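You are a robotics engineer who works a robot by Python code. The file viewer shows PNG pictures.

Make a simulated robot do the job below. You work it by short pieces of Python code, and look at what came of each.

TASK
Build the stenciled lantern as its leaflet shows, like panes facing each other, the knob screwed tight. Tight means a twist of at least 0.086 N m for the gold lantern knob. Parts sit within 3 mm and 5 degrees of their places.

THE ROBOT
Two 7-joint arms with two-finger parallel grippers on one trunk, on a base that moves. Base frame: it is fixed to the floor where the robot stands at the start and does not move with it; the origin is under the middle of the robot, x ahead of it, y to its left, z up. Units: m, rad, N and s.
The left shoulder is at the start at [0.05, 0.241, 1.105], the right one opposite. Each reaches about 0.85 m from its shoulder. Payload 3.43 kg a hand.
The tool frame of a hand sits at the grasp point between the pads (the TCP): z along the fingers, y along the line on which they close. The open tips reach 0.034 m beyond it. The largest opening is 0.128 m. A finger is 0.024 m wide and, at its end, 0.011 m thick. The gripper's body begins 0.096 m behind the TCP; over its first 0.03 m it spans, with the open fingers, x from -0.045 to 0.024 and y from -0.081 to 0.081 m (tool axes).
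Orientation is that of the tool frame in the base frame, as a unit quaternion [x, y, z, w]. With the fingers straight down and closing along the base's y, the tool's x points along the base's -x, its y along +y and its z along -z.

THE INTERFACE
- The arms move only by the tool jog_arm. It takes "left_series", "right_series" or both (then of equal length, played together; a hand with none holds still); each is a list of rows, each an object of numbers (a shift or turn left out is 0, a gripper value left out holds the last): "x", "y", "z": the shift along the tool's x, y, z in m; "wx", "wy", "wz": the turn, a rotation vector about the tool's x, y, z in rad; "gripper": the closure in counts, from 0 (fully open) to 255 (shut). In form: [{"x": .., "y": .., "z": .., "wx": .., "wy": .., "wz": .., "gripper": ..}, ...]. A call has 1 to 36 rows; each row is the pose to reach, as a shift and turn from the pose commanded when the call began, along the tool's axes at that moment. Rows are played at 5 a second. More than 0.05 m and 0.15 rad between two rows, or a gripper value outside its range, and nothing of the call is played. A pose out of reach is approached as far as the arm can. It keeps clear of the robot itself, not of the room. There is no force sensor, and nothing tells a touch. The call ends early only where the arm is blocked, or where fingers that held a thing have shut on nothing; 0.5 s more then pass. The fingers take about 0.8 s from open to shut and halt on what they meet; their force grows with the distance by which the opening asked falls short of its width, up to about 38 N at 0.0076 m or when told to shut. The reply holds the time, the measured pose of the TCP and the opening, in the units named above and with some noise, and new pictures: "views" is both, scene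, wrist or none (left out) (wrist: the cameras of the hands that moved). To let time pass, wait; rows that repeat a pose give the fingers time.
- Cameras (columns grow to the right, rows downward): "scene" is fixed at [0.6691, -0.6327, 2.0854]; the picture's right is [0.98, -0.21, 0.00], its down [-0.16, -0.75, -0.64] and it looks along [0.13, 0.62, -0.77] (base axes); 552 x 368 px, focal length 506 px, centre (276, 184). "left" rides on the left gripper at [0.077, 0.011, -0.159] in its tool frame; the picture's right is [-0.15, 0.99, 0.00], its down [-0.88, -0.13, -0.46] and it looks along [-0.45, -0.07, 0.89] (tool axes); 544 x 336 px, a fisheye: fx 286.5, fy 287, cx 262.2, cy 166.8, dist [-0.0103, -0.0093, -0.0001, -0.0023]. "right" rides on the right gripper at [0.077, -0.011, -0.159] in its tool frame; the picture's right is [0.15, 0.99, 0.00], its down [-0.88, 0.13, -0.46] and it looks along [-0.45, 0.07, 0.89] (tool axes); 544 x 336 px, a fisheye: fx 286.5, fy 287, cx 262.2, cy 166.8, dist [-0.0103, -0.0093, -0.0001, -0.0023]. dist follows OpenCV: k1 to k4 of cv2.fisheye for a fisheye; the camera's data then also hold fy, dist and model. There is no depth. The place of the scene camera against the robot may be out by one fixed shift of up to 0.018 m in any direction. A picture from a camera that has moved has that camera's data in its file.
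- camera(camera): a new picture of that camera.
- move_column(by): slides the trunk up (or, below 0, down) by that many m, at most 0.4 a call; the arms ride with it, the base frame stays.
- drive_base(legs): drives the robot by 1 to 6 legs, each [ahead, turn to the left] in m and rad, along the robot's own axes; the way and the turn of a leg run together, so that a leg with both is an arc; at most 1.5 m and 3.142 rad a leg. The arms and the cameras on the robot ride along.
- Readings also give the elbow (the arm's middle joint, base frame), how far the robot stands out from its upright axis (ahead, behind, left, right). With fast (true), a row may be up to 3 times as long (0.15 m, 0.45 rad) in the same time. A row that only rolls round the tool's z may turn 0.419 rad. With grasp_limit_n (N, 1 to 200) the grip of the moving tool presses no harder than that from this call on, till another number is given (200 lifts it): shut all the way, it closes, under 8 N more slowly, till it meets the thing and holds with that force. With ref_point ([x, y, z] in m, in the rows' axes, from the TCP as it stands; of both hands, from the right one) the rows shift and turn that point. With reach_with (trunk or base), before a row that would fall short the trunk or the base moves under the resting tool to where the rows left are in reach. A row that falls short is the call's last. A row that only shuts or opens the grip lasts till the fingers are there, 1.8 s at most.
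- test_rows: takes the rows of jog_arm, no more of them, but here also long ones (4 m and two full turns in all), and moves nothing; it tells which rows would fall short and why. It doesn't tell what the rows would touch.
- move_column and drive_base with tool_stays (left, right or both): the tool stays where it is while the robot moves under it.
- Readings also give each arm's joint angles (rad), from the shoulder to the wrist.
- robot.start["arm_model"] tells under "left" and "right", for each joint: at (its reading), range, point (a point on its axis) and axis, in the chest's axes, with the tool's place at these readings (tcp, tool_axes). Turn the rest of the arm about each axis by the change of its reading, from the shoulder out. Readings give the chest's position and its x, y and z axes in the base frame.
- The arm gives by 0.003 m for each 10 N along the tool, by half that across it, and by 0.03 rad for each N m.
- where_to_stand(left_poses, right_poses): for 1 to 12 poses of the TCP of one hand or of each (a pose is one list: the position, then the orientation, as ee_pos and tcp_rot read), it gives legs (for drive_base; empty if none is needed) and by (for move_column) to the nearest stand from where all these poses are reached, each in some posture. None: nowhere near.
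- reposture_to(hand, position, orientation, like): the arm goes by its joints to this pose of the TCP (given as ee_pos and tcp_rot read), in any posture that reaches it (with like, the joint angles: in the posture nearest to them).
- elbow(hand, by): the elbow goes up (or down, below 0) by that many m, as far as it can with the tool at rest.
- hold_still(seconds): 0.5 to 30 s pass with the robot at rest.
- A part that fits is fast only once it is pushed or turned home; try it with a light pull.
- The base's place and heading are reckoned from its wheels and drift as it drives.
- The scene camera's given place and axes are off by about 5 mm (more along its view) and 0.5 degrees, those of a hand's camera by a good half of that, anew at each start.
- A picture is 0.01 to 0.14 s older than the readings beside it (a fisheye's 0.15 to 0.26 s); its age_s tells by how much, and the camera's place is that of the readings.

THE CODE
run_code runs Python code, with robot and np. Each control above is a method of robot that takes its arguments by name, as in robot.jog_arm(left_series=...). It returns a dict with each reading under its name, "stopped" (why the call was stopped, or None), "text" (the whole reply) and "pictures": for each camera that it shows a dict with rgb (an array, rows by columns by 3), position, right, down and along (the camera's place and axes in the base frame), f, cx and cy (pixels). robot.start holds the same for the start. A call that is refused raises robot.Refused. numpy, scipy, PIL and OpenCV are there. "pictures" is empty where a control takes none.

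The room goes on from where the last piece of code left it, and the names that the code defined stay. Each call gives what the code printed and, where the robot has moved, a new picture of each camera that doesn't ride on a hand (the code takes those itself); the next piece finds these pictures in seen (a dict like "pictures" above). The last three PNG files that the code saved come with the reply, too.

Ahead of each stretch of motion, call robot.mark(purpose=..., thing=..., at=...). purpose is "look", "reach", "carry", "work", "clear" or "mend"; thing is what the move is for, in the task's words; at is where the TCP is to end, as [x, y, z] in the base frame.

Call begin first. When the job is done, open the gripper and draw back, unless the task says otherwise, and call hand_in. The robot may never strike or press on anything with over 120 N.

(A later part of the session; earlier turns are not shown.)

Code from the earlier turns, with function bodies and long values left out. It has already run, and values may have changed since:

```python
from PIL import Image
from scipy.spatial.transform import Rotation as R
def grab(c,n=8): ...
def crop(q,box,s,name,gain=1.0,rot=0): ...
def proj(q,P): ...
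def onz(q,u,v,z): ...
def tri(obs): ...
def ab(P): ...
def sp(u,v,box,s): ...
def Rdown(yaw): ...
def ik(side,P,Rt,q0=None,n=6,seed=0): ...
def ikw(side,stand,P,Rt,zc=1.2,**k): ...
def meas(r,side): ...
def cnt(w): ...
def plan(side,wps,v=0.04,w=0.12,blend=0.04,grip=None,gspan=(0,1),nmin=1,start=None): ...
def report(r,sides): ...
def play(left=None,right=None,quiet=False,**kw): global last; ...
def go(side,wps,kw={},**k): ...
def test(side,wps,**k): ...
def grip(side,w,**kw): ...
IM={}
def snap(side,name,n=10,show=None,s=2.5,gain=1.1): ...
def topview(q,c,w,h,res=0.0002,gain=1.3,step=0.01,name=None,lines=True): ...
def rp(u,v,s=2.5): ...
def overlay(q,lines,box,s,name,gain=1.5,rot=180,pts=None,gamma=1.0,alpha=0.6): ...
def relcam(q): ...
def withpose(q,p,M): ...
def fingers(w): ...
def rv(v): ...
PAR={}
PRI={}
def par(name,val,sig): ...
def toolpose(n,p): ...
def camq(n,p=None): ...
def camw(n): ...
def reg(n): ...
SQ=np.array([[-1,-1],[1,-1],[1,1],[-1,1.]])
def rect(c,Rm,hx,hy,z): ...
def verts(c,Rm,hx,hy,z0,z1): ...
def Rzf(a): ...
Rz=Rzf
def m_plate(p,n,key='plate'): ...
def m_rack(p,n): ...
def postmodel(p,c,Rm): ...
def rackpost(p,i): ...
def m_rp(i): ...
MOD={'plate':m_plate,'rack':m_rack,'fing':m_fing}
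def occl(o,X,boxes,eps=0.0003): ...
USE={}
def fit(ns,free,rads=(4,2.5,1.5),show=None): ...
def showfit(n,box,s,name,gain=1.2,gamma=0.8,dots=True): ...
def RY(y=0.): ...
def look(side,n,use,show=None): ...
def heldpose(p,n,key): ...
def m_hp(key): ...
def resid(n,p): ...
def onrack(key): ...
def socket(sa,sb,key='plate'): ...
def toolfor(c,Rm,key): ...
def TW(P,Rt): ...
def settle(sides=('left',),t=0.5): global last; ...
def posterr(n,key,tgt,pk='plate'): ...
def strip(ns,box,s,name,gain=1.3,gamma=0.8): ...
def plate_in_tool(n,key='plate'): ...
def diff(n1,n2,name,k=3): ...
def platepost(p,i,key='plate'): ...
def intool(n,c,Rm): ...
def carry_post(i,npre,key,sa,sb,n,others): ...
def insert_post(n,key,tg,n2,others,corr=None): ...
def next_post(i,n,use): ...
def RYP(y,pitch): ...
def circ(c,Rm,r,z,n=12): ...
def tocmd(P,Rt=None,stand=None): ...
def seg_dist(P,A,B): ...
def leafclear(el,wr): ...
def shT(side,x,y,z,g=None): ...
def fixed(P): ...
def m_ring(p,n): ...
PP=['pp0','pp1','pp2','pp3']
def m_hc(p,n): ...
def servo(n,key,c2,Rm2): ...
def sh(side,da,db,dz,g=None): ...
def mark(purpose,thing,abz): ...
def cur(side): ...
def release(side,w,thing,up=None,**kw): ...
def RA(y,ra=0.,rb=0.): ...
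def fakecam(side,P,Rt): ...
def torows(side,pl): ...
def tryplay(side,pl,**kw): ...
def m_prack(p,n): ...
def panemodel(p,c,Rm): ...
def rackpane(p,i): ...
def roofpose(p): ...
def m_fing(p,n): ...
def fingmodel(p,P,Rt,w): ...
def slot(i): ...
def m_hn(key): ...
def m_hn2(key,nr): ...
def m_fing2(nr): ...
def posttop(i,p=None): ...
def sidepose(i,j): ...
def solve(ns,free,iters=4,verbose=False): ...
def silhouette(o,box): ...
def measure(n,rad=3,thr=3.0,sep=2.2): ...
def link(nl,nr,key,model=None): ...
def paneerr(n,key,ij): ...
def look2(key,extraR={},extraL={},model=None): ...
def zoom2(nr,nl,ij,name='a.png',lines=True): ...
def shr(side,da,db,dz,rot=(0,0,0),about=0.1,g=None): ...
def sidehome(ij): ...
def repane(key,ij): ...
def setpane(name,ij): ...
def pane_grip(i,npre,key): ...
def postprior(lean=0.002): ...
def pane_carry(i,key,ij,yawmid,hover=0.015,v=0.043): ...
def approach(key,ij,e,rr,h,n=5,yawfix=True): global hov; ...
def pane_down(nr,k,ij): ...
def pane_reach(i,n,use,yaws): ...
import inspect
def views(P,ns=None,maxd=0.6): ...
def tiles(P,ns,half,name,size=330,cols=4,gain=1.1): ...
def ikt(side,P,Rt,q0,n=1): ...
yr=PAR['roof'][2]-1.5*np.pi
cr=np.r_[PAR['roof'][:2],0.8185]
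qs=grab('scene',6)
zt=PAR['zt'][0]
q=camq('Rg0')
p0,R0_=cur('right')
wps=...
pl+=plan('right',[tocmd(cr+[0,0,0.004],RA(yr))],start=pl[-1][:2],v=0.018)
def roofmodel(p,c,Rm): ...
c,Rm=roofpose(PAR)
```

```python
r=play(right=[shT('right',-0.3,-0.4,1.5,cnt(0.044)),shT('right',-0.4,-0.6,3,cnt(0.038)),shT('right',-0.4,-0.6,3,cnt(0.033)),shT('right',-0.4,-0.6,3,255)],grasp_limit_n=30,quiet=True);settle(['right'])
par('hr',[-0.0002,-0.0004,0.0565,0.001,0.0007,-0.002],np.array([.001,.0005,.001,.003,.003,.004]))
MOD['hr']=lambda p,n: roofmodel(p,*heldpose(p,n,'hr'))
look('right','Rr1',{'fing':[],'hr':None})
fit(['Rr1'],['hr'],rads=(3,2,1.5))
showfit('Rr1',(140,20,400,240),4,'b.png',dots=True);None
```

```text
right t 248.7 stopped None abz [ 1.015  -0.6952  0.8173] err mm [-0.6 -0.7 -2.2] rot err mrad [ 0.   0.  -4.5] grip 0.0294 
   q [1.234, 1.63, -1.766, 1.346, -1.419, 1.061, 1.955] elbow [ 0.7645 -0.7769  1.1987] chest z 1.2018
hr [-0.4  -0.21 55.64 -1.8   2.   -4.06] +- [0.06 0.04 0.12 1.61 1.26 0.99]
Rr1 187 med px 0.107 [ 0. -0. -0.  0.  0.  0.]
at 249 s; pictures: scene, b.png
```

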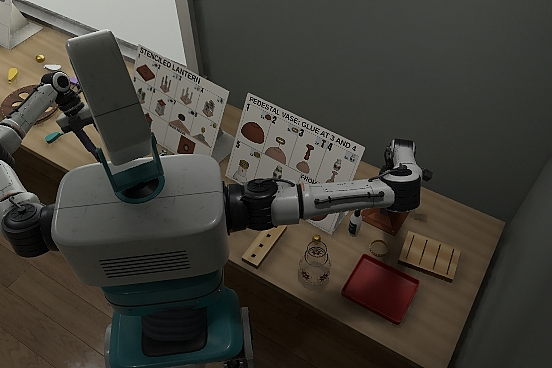

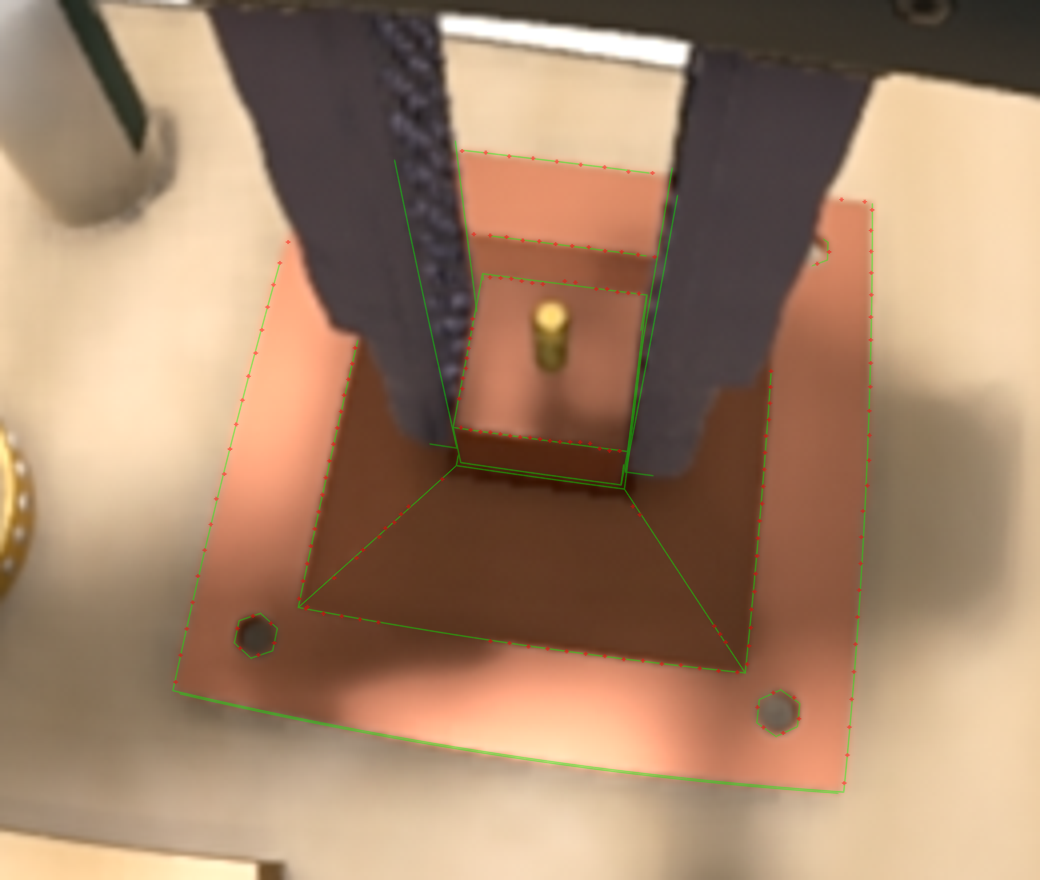

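```python
def rooftarget(p=None):
    T=np.array([posttop(i,p) for i in range(4)]);c=T.mean(0)
    d=T[:,:2]-c[:2];yaw=np.arctan2((SQ[:,0]*d[:,1]-SQ[:,1]*d[:,0]).sum(),(SQ*d).sum())
    return c,Rz(yaw-np.pi)
c,Rm=rooftarget();print(c)
P,Rt=toolfor(c+[0,0,0.019],Rm,'hr');p0,R0_=cur('right')
mark('carry','roof',P-[0,0,0.019])
pl=plan('right',[tocmd([p0[0],p0[1]-0.001,0.84],R0_)],v=0.014)
pl+=plan('right',[tocmd([p0[0],p0[1]-0.004,1.02],R0_),tocmd([0.87,-0.718,1.025],RA(-4.65)),tocmd([0.835,-0.62,1.025],RA(-4.4)),tocmd([0.79,-0.38,1.025],RA(-3.85)),tocmd(np.r_[P[:2],1.02],Rt)],start=pl[-1][:2],v=0.04,w=0.14,blend=0.03)
pl+=plan('right',[tocmd(P,Rt)],start=pl[-1][:2],v=0.011);print(len(pl))
tryplay('right',pl,quiet=True);settle(['right'])
def rooferr(nr,key='hr'):
    c,Rm=rooftarget();c2,R2_=heldpose(PAR,nr,key);e=(c2-c)*1e3;rr=R.from_matrix(R2_@Rm.T).as_rotvec()
    H=[c2+R2_@np.r_[-SQ[i]*PAR['roof_e'][0],0]-posttop(i) for i in range(4)]
    print('roof off',np.round(e,2),'rot',np.round(rr*1e3,1),'\nholes',np.round(np.array(H)*1e3,1).tolist());return e,rr
PRI['hr']=(PAR['hr'].copy(),np.array([.001,.0005,.001,.004,.02,.004]))
postprior(0.003);nr,nl=look2('hr',model=roofmodel);hov=[nr,nl]
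fit(hov,['hr']+PP,rads=(4,2.5,1.5));e,rr=rooferr(nr)
showfit(nr,(120,0,420,260),4,'a.png',dots=False);showfit(nl,(290,0,544,260),4,'b.png',dots=False);None
```

```text
[ 0.6981 -0.0968  0.9128]
32
right t 256.0 stopped None abz [ 0.6926 -0.0862  0.9859] err mm [ 2.7 -0.2 -1.6] rot err mrad [-3.1  5.  -3.5] grip 0.0294 
   q [1.534, 0.155, -1.466, 1.491, -1.609, 1.663, 2.033] elbow [ 0.8104 -0.3596  1.1956] chest z 1.2034
hr [-0.43 -0.12 55.47  4.47  1.8  -4.99] +- [0.05 0.04 0.11 1.43 1.23 0.84]
pp0 [-0.13  0.02  0.4  -0.18 -0.91  3.04] +- [ 0.27  0.3   0.2   2.99  2.85 14.67]
pp1 [ 0.06  0.01  0.4  -0.03  0.45 -1.31] +- [ 0.28  0.3   0.2   3.    2.93 14.86]
pp2 [ 0.15 -0.05  0.47  2.34 -0.02 -4.89] +- [ 0.17  0.22  0.18  2.17  1.58 11.85]
pp3 [-0.07  0.08  0.42  2.91  0.27  8.93] +- [ 0.18  0.23  0.18  2.22  1.75 11.84]
R62 230 med px 0.15 [ 0.1  0.6  0.2 -1.9 -0.3 -0.6]
L62 437 med px 0.103 [ 0.6 -0.4  1.6  2.6  0.   1.3]
roof off [ 2.15  0.35 17.59] rot [ 1.9  4.7 -3.7] 
holes [[2.5, 0.7, 17.8], [1.5, 0.3, 17.3], [1.9, 0.0, 17.4], [2.7, 0.4, 17.9]]
at 256 s; pictures: scene, a.png, b.png
```

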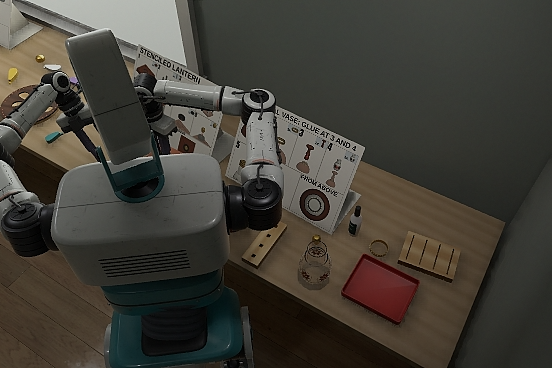

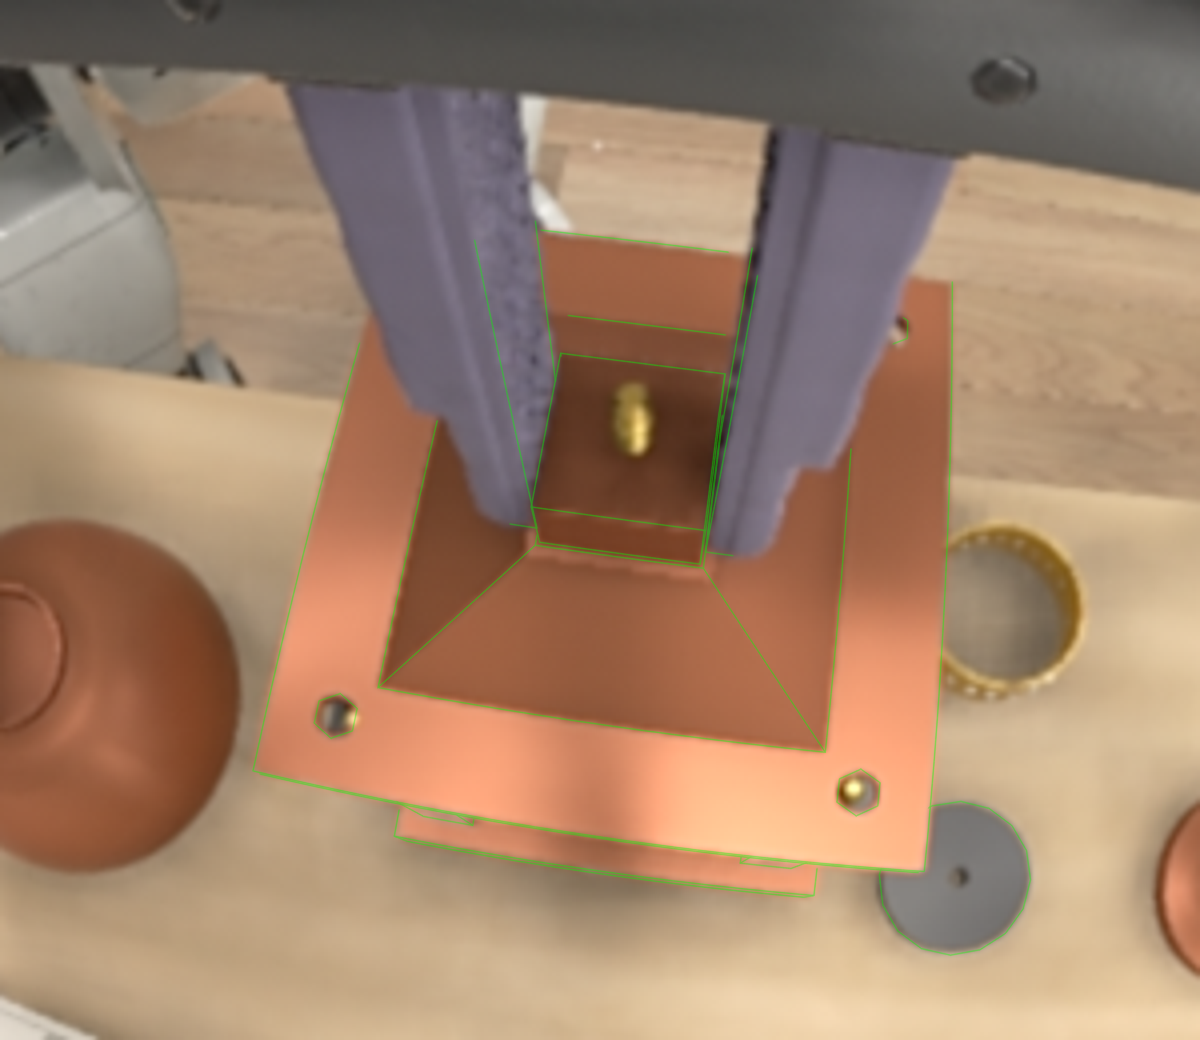

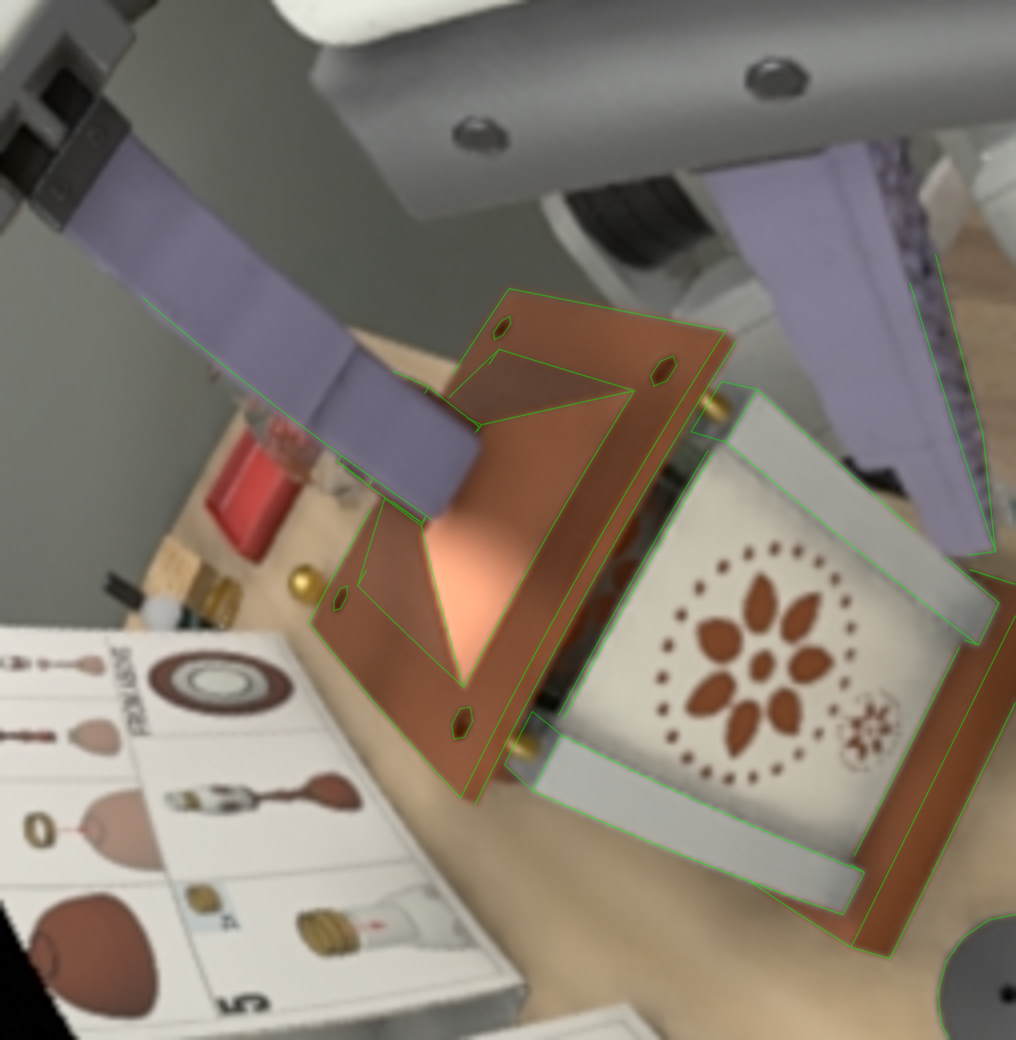

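```python
d=e[2]-9.0
play(right=[shr('right',-e[0],-e[1],-d*x,(0,-3,3),about=0.055) for x in (0.15,0.45,0.75,0.92,1.0)],quiet=True);settle(['right'])
nr,nl=look2('hr',model=roofmodel);hov=[nr,nl]+hov
fit(hov,['hr']+PP,rads=(3,1.5),show=['hr']);e,rr=rooferr(nr)
def roofzoom(nr,nl,name='a.png'):
    ims=[]
    for n,i in [(nr,1),(nr,2),(nl,2),(nl,3)]:
        u,v=np.round(proj(camq(n),posttop(i)+[0,0,0.006])[0]).astype(int);box=(u-20,v-20,u+20,v+20)
        ims.append(np.concatenate([overlay(IM[n],[],box,9,None,gain=1.15,gamma=0.9),showfit(n,box,9,None,gain=1.15,gamma=0.9,dots=False)],0))
    Image.fromarray(np.concatenate(ims,1)).save(name)
roofzoom(nr,nl)
```

```text
right t 257.6 stopped None abz [ 0.6896 -0.0847  0.9768] err mm [ 2.   1.8 -2.1] rot err mrad [ 4.4  0.5 -6.5] grip 0.0294 
   q [1.522, 0.155, -1.478, 1.503, -1.628, 1.648, 2.046] elbow [ 0.8165 -0.3588  1.1909] chest z 1.2034
hr [-0.42 -0.12 55.47  4.7   1.99 -4.96] +- [0.04 0.02 0.08 1.04 0.88 0.6 ]
R63 234 med px 0.145 [ 0.9 -0.2  0.5 -2.5  0.3 -0.8]
L63 388 med px 0.093 [ 0.6 -0.5  0.8  1.3 -0.2  1. ]
R62 230 med px 0.146 [ 0.1  0.7  0.1 -1.8 -0.3 -0.6]
L62 439 med px 0.105 [ 0.5 -0.5  1.3  2.4 -0.2  1.3]
roof off [0.35 0.92 8.87] rot [ 8.3 -2.7 -4.3] 
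holes [[0.7, 1.4, 8.3], [-0.4, 0.9, 8.6], [0.2, 0.5, 9.4], [0.9, 0.9, 9.2]]
at 258 s; pictures: scene, a.png
```

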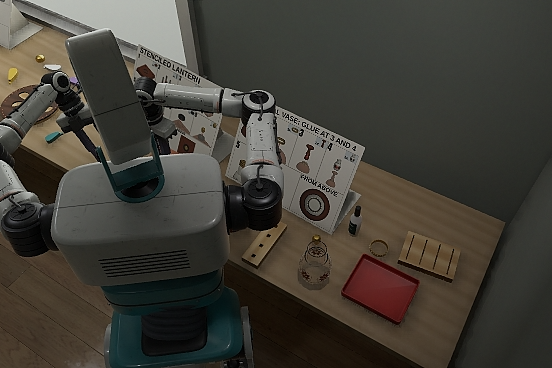

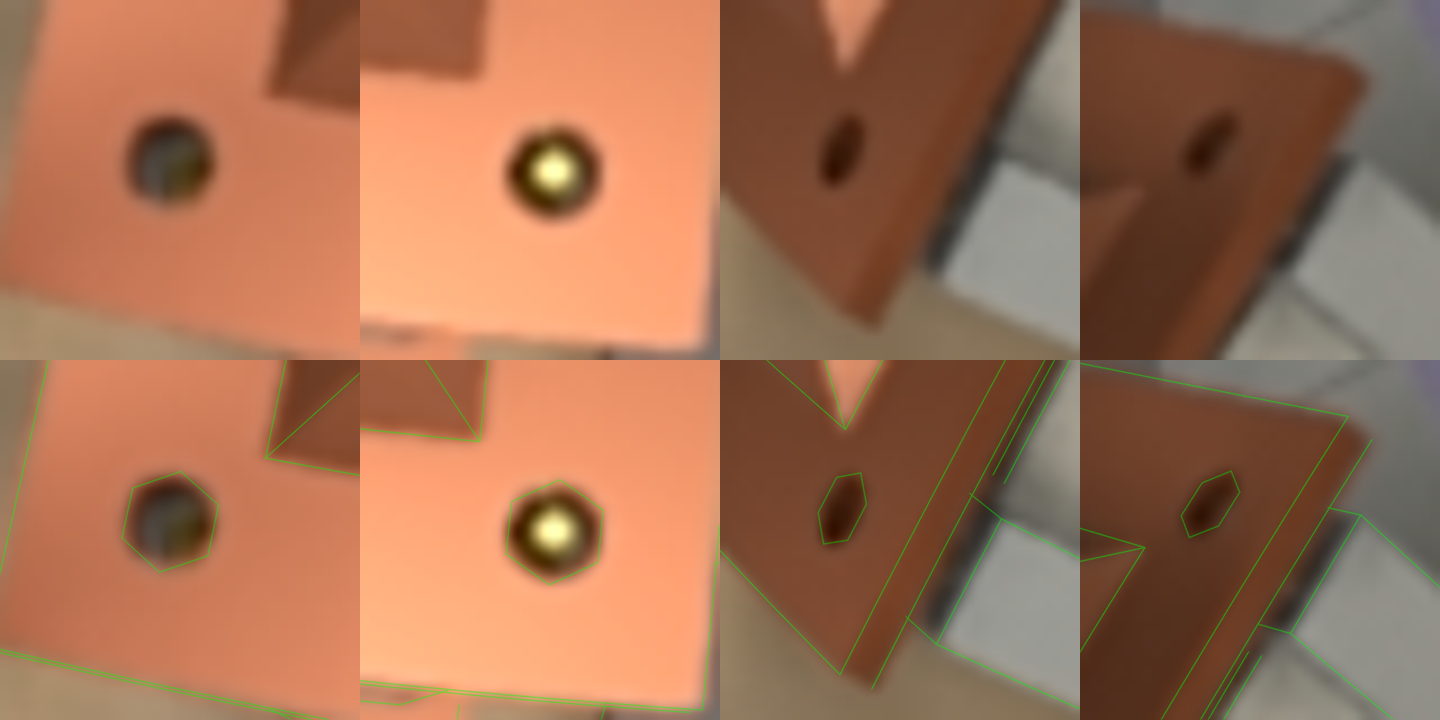

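```python
mark('work','roof',cur('right')[0]-np.array([0,0,0.012]))
play(right=[shr('right',-0.3,-0.4,-z,(-3,0,3),about=0.055) for z in (0.7,2,3.5,5,6.5,8,9.5,11,12)],quiet=True);settle(['right'])
par('hr2',PAR['hr'].copy(),np.array([.001,.0005,.001,.004,.02,.004]));MOD['hr2']=lambda p,n: roofmodel(p,*heldpose(p,n,'hr2'))
nr,nl=look2('hr2',model=roofmodel)
fit([nr,nl],['hr2']+PP,rads=(3,1.5),show=['hr2']);e,rr=rooferr(nr,'hr2')
roofzoom(nr,nl);crop(IM[nl],(40,90,240,280),5,'b.png',1.15,rot=180)
```

```text
right t 260.4 stopped None abz [ 0.6882 -0.0871  0.9703] err mm [ 0.9 -0.4  3.4] rot err mrad [1.1 1.1 1.2] grip 0.0294 
   q [1.51, 0.148, -1.489, 1.496, -1.635, 1.639, 2.037] elbow [ 0.8104 -0.3595  1.1846] chest z 1.2034
hr2 [-0.43 -0.13 55.5   4.15  1.72 -4.63] +- [0.05 0.04 0.11 1.46 1.26 0.83]
R64 242 med px 0.136 [ 1.   1.3 -0.9 -2.4  0.2 -2.4]
L64 381 med px 0.103 [ 0.9 -0.9  0.6  1.9  0.9  1.5]
roof off [-0.82  0.21  0.68] rot [ 1.7 -1.8  0.6] 
holes [[-0.5, 0.5, 0.5], [-1.4, 0.8, 0.7], [-1.1, 0.0, 0.9], [-0.3, -0.5, 0.7]]
at 260 s; pictures: scene, a.png, b.png
```

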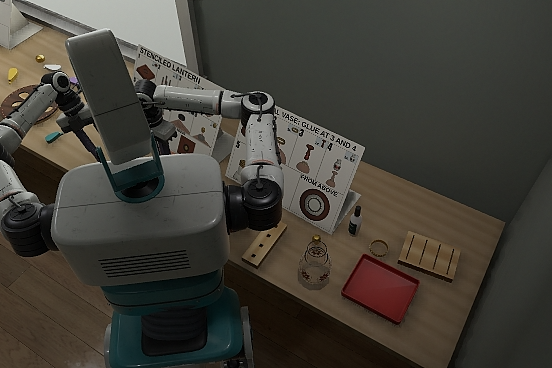

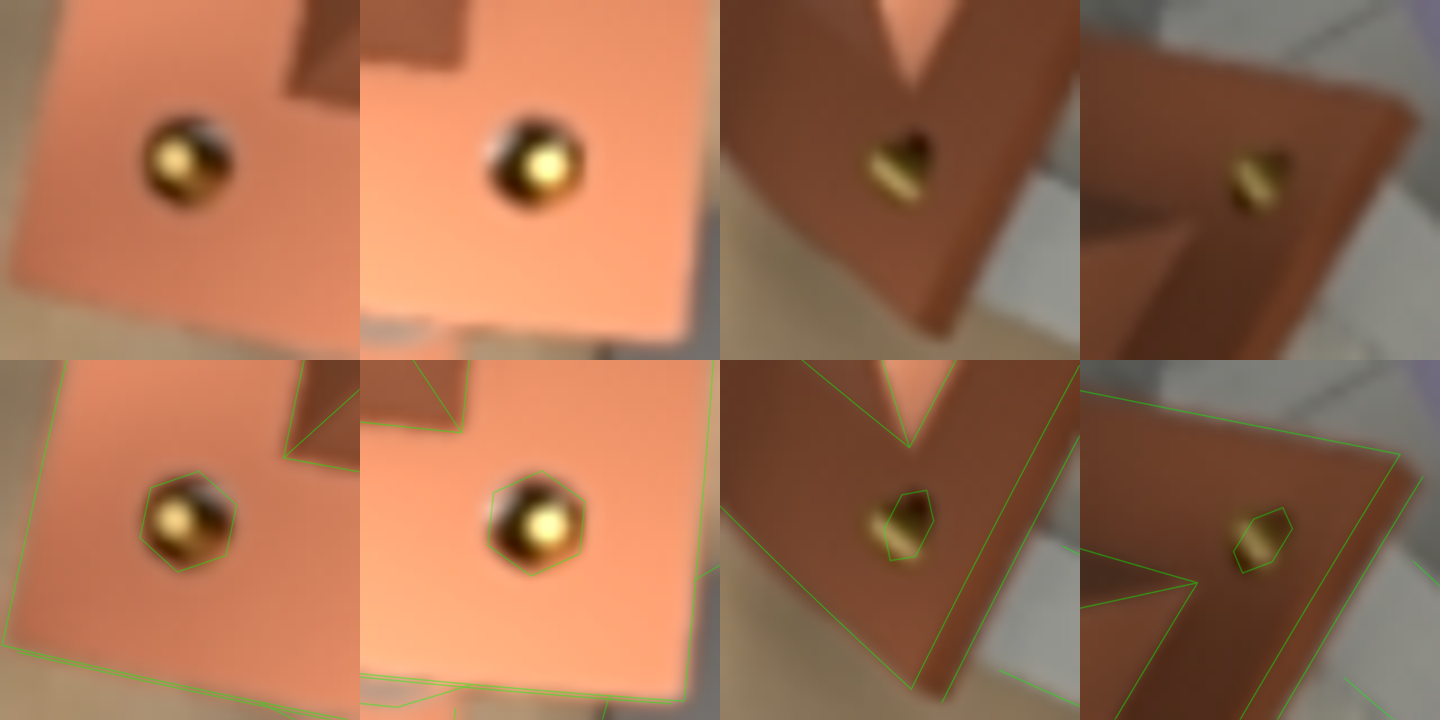

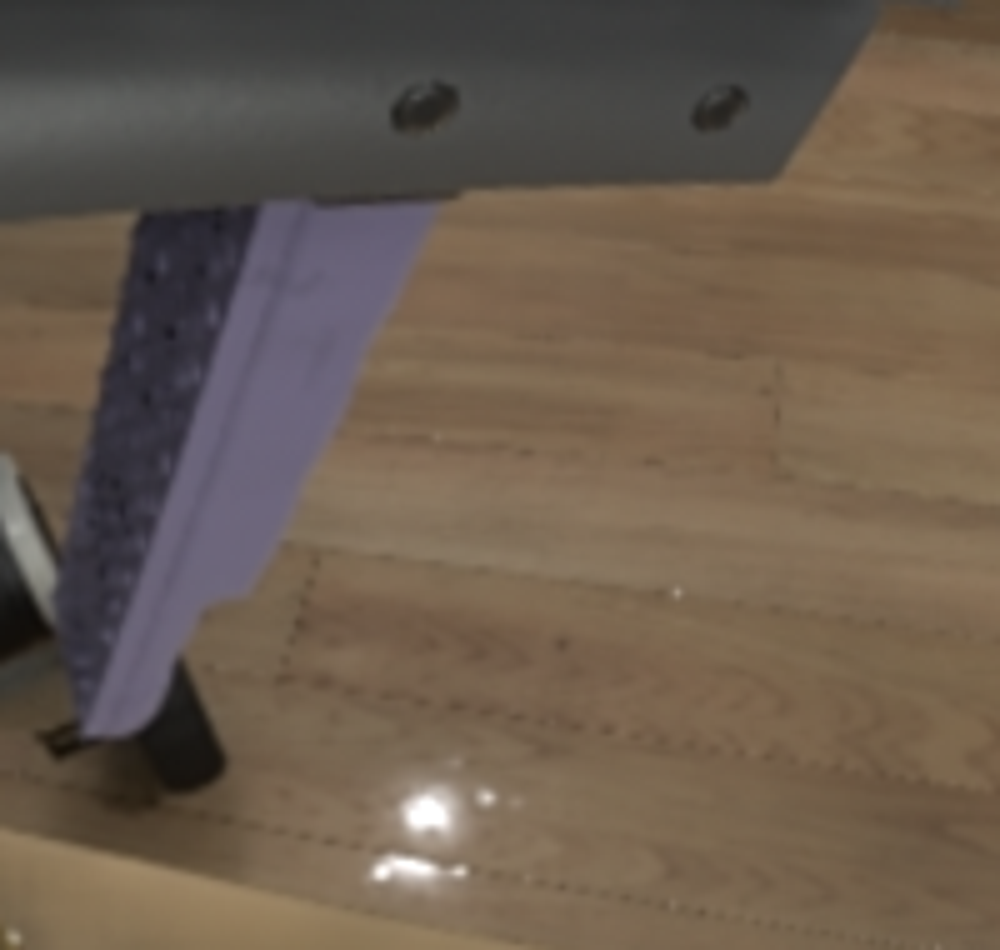

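```python
Pw=[0.757,0.018,0.7676]
vw=sorted(views(Pw,maxd=0.5),key=lambda v:v[3]);
def elev(n,P):
    d=np.array(P)-camq(n)['position'];return round(np.degrees(np.arcsin(-d[2]/np.linalg.norm(d))))
print([(v[0],v[3],elev(v[0],Pw)) for v in vw])
```

```text
[('L34', 0.263, 65), ('L33', 0.264, 65), ('L32', 0.271, 66), ('R53', 0.284, 78), ('L17', 0.299, 70), ('L18', 0.302, 71), ('R61', 0.306, 66), ('L16', 0.319, 72), ('R44', 0.319, 61), ('L21', 0.332, 58), ('L13', 0.335, 55), ('L11', 0.337, 55), ('L14', 0.339, 55), ('L12', 0.34, 56), ('L10', 0.342, 56), ('L9', 0.347, 56), ('L20', 0.35, 60), ('L8', 0.354, 57), ('L7', 0.355, 57), ('L6', 0.358, 58), ('L57', 0.36, 60), ('Lx', 0.36, 60), ('L63', 0.36, 60), ('L64', 0.36, 60), ('L35', 0.361, 60), ('L36', 0.361, 60), ('L41', 0.361, 60), ('L42', 0.361, 60), ('L43', 0.361, 60), ('L44', 0.361, 60), ('L45', 0.361, 60), ('L51', 0.361, 60), ('L52', 0.361, 60), ('L53', 0.361, 60), ('Lg1', 0.361, 60), ('L54', 0.361, 60), ('L55', 0.361, 60), ('L56', 0.361, 60), ('L58', 0.361, 60), ('L59', 0.361, 60), ('L60', 0.361, 60), ('L61', 0.361, 60), ('L62', 0.361, 60), ('L24', 0.371, 49), ('R64', 0.379, 74), ('L23', 0.386, 51), ('R63', 0.387, 74), ('R62', 0.395, 74), ('R56', 0.404, 84), ('R52', 0.407, 82), ('R51', 0.415, 82), ('R55', 0.415, 84), ('R60', 0.421, 73), ('R54', 0.423, 84), ('R45', 0.426, 82), ('R43', 0.43, 69), ('R59', 0.43, 73), ('R42', 0.435, 69), ('R41', 0.439, 69), ('R58', 0.44, 73), ('R8', 0.453, 70), ('L31', 0.461, 73), ('L30', 0.465, 72)]
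at 260 s; pictures: none, as the robot has not moved
```

```python
tiles(Pw,['L34','L32','R53','L17','R61','R44','L21','L13','L6','Lx','L24','L23'],0.035,'a.png',size=350,gain=1.4)
import glob;print(glob.glob('*.png'))
```

```text
['s0.png', 'left0.png', 'a.png', 'c.png', 'right0.png', 'b.png']
at 260 s; pictures: a.png
```

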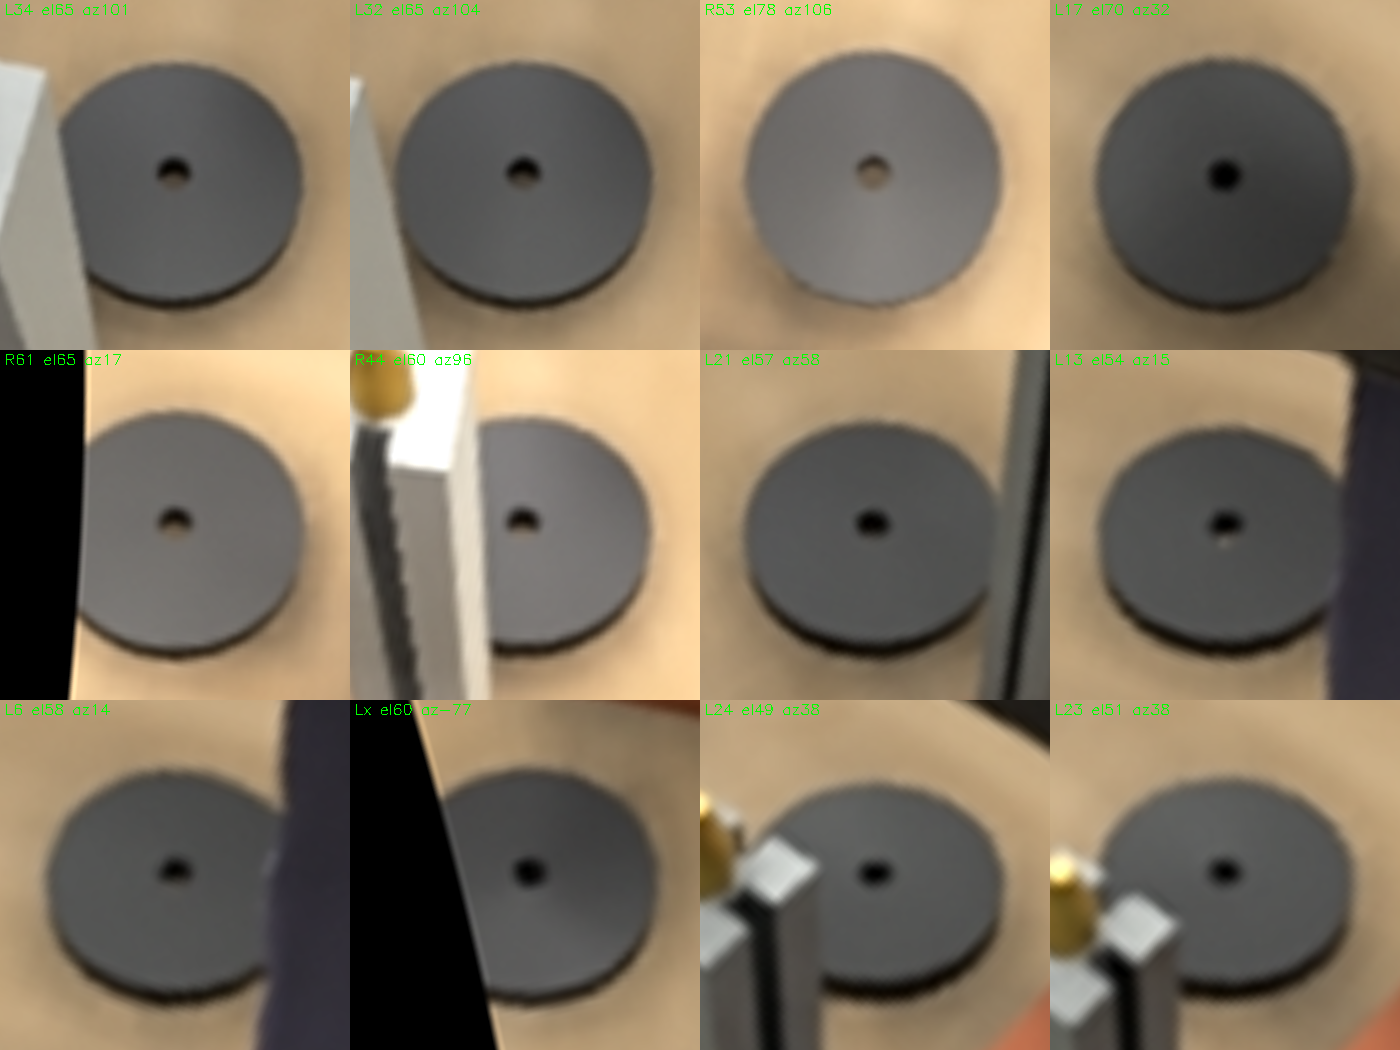

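```python
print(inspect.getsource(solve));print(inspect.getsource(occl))
def revmodel(fn,p,n,nsegs,boxes=True):
    """fn(p)->(profile[(r,z)],c,Rm). visibility frozen at PAR"""
    prof,c,Rm=fn(p);prof0,c0,Rm0=fn(PAR);cam=Rm0.T@(camq(n)['position']-c0);E=[]
    prof=np.array(prof,float);prof0=np.array(prof0,float)
    def front(i,t):
        (r0,z0),(r1,z1)=prof0[i],prof0[i+1];nr_,nz=z1-z0,r0-r1
        return nr_*(cam[0]*np.cos(t)+cam[1]*np.sin(t)-r0)+nz*(cam[2]-z0)>0
    az=np.arctan2(cam[1],cam[0]);rho=np.hypot(*cam[:2])
    for i,(r,z) in enumerate(prof):
        m=nsegs[i]
        if not m: continue
        t=az+np.arange(m)*2*np.pi/m;h=np.pi/m;k=r/np.cos(h)**0.9
        A=np.c_[k*np.cos(t-h),k*np.sin(t-h),0*t+z];B=np.c_[k*np.cos(t+h),k*np.sin(t+h),0*t+z]
        vis=np.zeros(m,bool)
        if i>0: vis|=front(i-1,t)
        if i<len(prof)-1: vis|=front(i,t)
        B[~vis]=A[~vis]+1e-6;E.append(np.stack([A,B],1))
    for i in range(len(prof)-1):
        (r0,z0),(r1,z1)=prof0[i],prof0[i+1];nr_,nz=z1-z0,r0-r1
        cs=(r0-nz*(cam[2]-z0)/nr_)/rho if abs(nr_)>1e-6 else 9
        for s in (-1,1):
            t=az+s*np.arccos(np.clip(cs,-1,1));A,B=[np.array([r*np.cos(t),r*np.sin(t),z]) for r,z in prof[i:i+2]]
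            E.append(np.array([[A,B if abs(cs)<1 else A+1e-6]]))
    E=c+np.concatenate(E)@Rm.T;Bx=[]
    if boxes:
        for i in range(len(prof)-1):
            (r0,z0),(r1,z1)=prof[i],prof[i+1];r=min(r0,r1)*0.97
            if z1-z0>0.002 and r>0.002: Bx+=[(c+Rm[:,2]*(z0+z1)/2,Rm@Rz(a),np.array([r*np.cos(np.pi/12),r*np.sin(np.pi/12),(z1-z0)/2-0.0002])) for a in np.arange(6)*np.pi/6]
    return E,Bx
par('cap_d',[0.0256,0.0045,0.0036,0.007],np.array([.001,.002,.0005,.003]))
def capprof(p):
    r,h1,rh,h2=p['cap_d'];return [(0,0),(r,0),(r,h1),(rh,h2)]
NCAP=[0,20,20,6]
par('cap',[0.7569,0.0179],0.003)
MOD['cap']=lambda p,n: revmodel(lambda p:(capprof(p),np.r_[p['cap'],p['zt'][0]],np.eye(3)),p,n,[0,20,20,5])
cv=['L32','R53','L17','L21','L13','L6','L23']
sav={n:dict(USE[n]) for n in cv}
for n in cv: USE[n].pop('washer',None);USE[n]['cap']=None
fit(cv,['cap','cap_d'],rads=(2,1.5,1.2))
for n in cv: USE[n]=sav[n]
par('knob_d',[0.009,0.004,0.013,0.019,0.0075,0.026],np.array([.002,.002,.001,.003,.002,.003]))
def knobprof(p):
    r0,z0,r,z1,r2,z2=p['knob_d'];return [(0,0),(r0,0),(r,z0),(r,z1),(r2,z2),(0,z2)]
NKN=[0,10,14,14,10,0]
par('knob',[0.786,-0.578],0.005)
MOD['knob']=lambda p,n: revmodel(lambda p:(knobprof(p),np.r_[p['knob'],p['zt'][0]],np.eye(3)),p,n,NKN)
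kv=['L15','L22','Rg0','Rg1']
for n in kv: USE[n]['knob']=None
def zoomat(ns,P,h,s,name,dots=False,gain=1.15):
    ims=[]
    for n in ns:
        u,v=np.round(proj(camq(n),P)[0]).astype(int);u=int(np.clip(u,h,544-h));v=int(np.clip(v,h,336-h));box=(u-h,v-h,u+h,v+h)
        ims.append(np.concatenate([overlay(IM[n],[],box,s,None,gain=gain,gamma=0.9),showfit(n,box,s,None,gain=gain,gamma=0.9,dots=dots)],0))
    Image.fromarray(np.concatenate(ims,1)).save(name)
zoomat(kv,[0.786,-0.578,0.776],18,10,'a.png')
```

```text
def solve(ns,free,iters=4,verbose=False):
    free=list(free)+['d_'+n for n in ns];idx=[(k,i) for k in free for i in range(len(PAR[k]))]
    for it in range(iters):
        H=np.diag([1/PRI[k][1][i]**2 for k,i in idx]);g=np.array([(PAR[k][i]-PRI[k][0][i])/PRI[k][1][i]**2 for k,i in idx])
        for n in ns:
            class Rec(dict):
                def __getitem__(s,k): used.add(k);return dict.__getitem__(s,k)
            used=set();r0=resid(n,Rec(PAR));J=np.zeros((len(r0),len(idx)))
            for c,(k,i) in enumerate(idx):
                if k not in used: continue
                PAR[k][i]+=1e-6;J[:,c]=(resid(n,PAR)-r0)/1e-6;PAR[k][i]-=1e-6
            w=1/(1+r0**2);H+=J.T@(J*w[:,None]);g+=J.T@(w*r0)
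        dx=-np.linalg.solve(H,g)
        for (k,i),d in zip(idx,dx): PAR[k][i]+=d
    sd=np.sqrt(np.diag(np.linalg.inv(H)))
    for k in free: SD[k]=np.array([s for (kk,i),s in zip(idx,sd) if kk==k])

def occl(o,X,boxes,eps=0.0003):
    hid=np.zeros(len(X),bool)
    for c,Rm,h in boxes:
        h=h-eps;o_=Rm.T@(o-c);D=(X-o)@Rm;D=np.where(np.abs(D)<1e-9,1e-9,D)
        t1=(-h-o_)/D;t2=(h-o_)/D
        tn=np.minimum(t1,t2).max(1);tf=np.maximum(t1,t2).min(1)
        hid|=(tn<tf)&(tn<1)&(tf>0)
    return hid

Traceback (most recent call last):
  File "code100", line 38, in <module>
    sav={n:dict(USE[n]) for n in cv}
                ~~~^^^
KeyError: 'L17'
at 260 s; pictures: none, as the robot has not moved
```

```python
cv=[n for n in ['L32','R53','L17','L21','L13','L6','L23'] if n in USE];print(cv)
sav={n:dict(USE[n]) for n in cv}
for n in cv: USE[n].pop('washer',None);USE[n]['cap']=None
fit(cv,['cap','cap_d'],rads=(2,1.5,1.2))
par('knob_d',[0.009,0.004,0.013,0.019,0.0075,0.026],np.array([.002,.002,.001,.003,.002,.003]))
def knobprof(p):
    r0,z0,r,z1,r2,z2=p['knob_d'];return [(0,0),(r0,0),(r,z0),(r,z1),(r2,z2),(0,z2)]
NKN=[0,10,14,14,10,0]
par('knob',[0.786,-0.578],0.005)
MOD['knob']=lambda p,n: revmodel(lambda p:(knobprof(p),np.r_[p['knob'],p['zt'][0]],np.eye(3)),p,n,NKN)
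kv=['L15','L22','Rg0','Rg1']
for n in kv:
    if n not in USE: reg(n);USE[n]={}
    USE[n]['knob']=None
def zoomat(ns,P,h,s,name,dots=False,gain=1.15):
    ims=[]
    for n in ns:
        u,v=np.round(proj(camq(n),P)[0]).astype(int);u=int(np.clip(u,h,544-h));v=int(np.clip(v,h,336-h));box=(u-h,v-h,u+h,v+h)
        ims.append(np.concatenate([overlay(IM[n],[],box,s,None,gain=gain,gamma=0.9),showfit(n,box,s,None,gain=gain,gamma=0.9,dots=dots)],0))
    Image.fromarray(np.concatenate(ims,1)).save(name)
zoomat(kv,[0.786,-0.578,0.776],18,10,'a.png')
zoomat(cv[:4],Pw,32,6,'b.png',True)
for n in cv: USE[n]=sav[n]
```

```text
['L32', 'R53', 'L6', 'L23']
cap [756.19  17.33] +- [0.08 0.1 ]
cap_d [25.74  6.82  3.25  8.22] +- [0.06 0.23 0.12 0.43]
L32 400 med px 0.189 [-0.3 -0.7  0.4 -0.2 -0.7  3.9]
R53 233 med px 0.293 [ 1.4 -1.2 -2.  -3.3 -0.7  0.5]
L6 342 med px 0.113 [ 0.5  0.3  0.1  0.6 -0.2 -0. ]
L23 308 med px 0.118 [-0.6  0.8 -0.5 -1.7 -1.5 -0.2]
at 260 s; pictures: a.png, b.png
```

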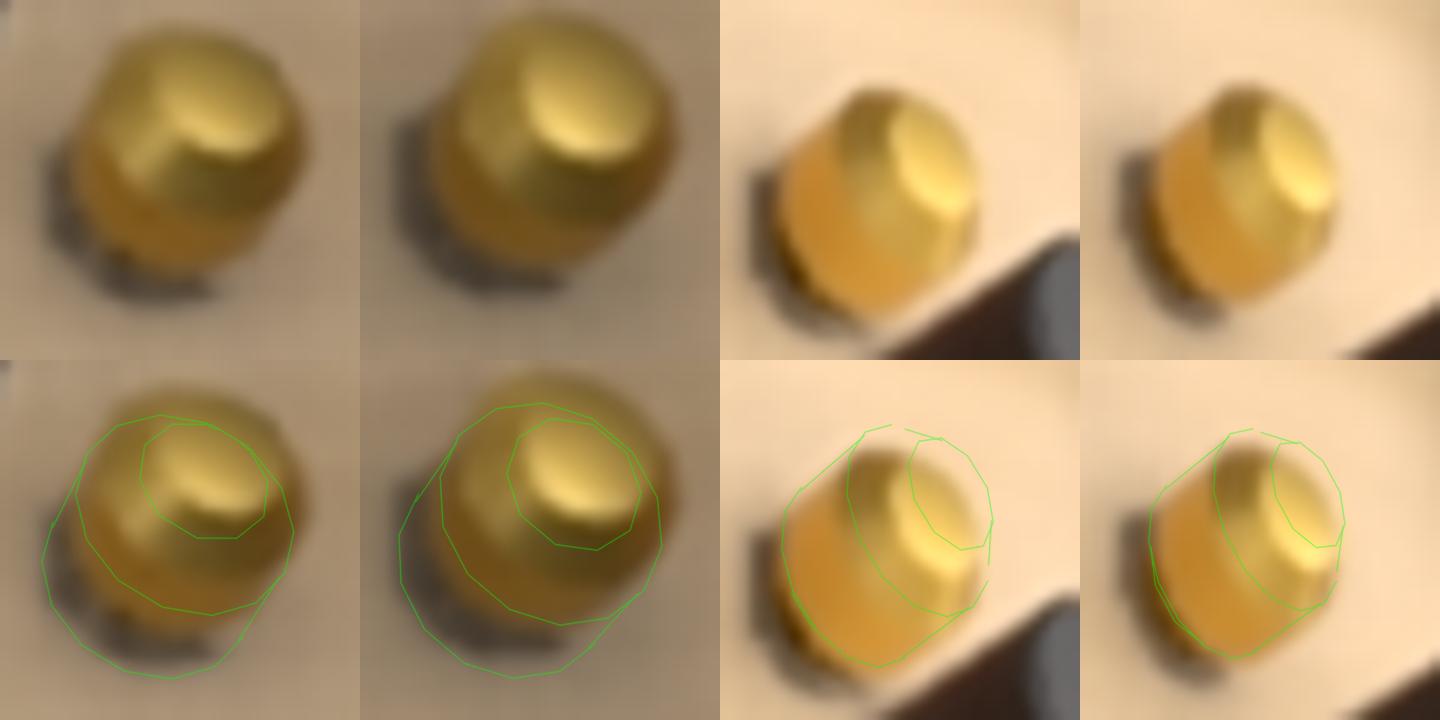

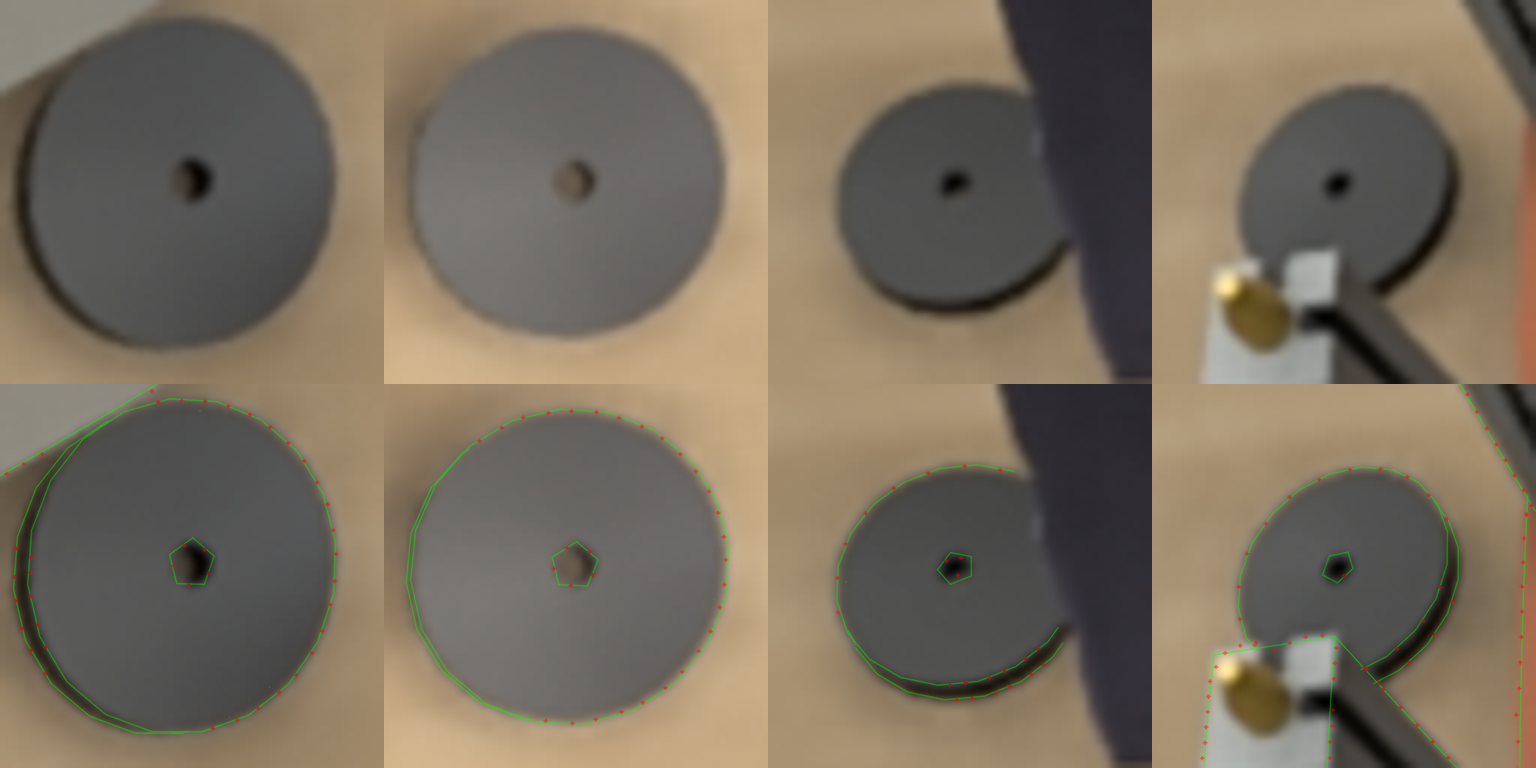

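```python
par('cap_d',[0.0256,0.0047,0.0035,0.007],np.array([.0003,.0004,.0003,.0008]))
for n in kv: PRI['d_'+n]=(PRI['d_'+n][0],PRI['d_'+n][1])
P_,e_=tri([(camq(n),*(np.round(proj(camq(n),[0.786,-0.578,0.776])[0]).clip([18,18],[526,318])-18+np.array(uv)/10-0.5)) for n,uv in zip(kv,[(218,112),(225,105),(212,160),(215,157)])]);print(P_,e_)
PAR['knob'][:]=P_[:2]
fit(kv,['knob','knob_d'],rads=(3,2,1.5))
zoomat(kv,[0.786,-0.578,0.776],18,10,'a.png',True)
# seated roof + stud
c2,R2_=heldpose(PAR,nr,'hr2')
par('sroof',np.r_[c2[:2],0.913,0,0,R.from_matrix(R2_@Rz(np.pi)).as_rotvec()[2]],np.array([.0007,.0007,.0003,.002,.002,.004]))
def sroofpose(p): return p['sroof'][:3],rv(p['sroof'][3:])
MOD['sroof']=lambda p,n: roofmodel(p,*sroofpose(p))
par('stud_d',[0.0029,0.016],np.array([.0004,.003]))
def studprof(p):
    r,h=p['stud_d'];z=p['roof_d'][5];return [(r,z+0.0002),(r,z+h),(0,z+h)]
MOD['stud0']=lambda p,n: revmodel(lambda p:(studprof(p),*roofpose(p)),p,n,[5,5,0],boxes=False)
MOD['stud']=lambda p,n: revmodel(lambda p:(studprof(p),*sroofpose(p)),p,n,[5,5,0],boxes=False)
USE['Rr0']['stud0']=None
fit(['Rr0'],['stud_d'],rads=(3,2,1.5))
zoomat(['Rr0'],np.r_[PAR['roof'][:2],0.81],16,14,'b.png',True)
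print(PAR['sroof'])
```

```text
[ 0.7827 -0.575   0.7658] [0.0010883921596425176, 0.001531281797038195, 0.0006197430793760868, 0.001458488309952235]
knob [ 783.18 -573.85] +- [0.18 0.17]
knob_d [ 9.   -0.39 12.27 21.69  6.97 24.46] +- [2.   0.47 0.12 0.28 0.24 0.43]
L15 530 med px 0.163 [-0.1 -0.   0.7 -2.2 -0.7  0.3]
L22 413 med px 0.158 [-1.3  0.1  0.7 -0.4 -1.6  0.2]
Rg0 278 med px 0.122 [ 0.9 -0.   0.4 -0.4 -0.2 -0.8]
Rg1 324 med px 0.132 [ 0.7 -0.5  0.2  0.8  1.4  0.9]
stud_d [ 2.8  15.04] +- [0.15 0.58]
Rr0 276 med px 0.131 [-1.3 -0.1  0.1  0.7  0.5 -0.3]
[ 0.6972 -0.0964  0.913   0.      0.     -0.0182]
at 260 s; pictures: a.png, b.png
```

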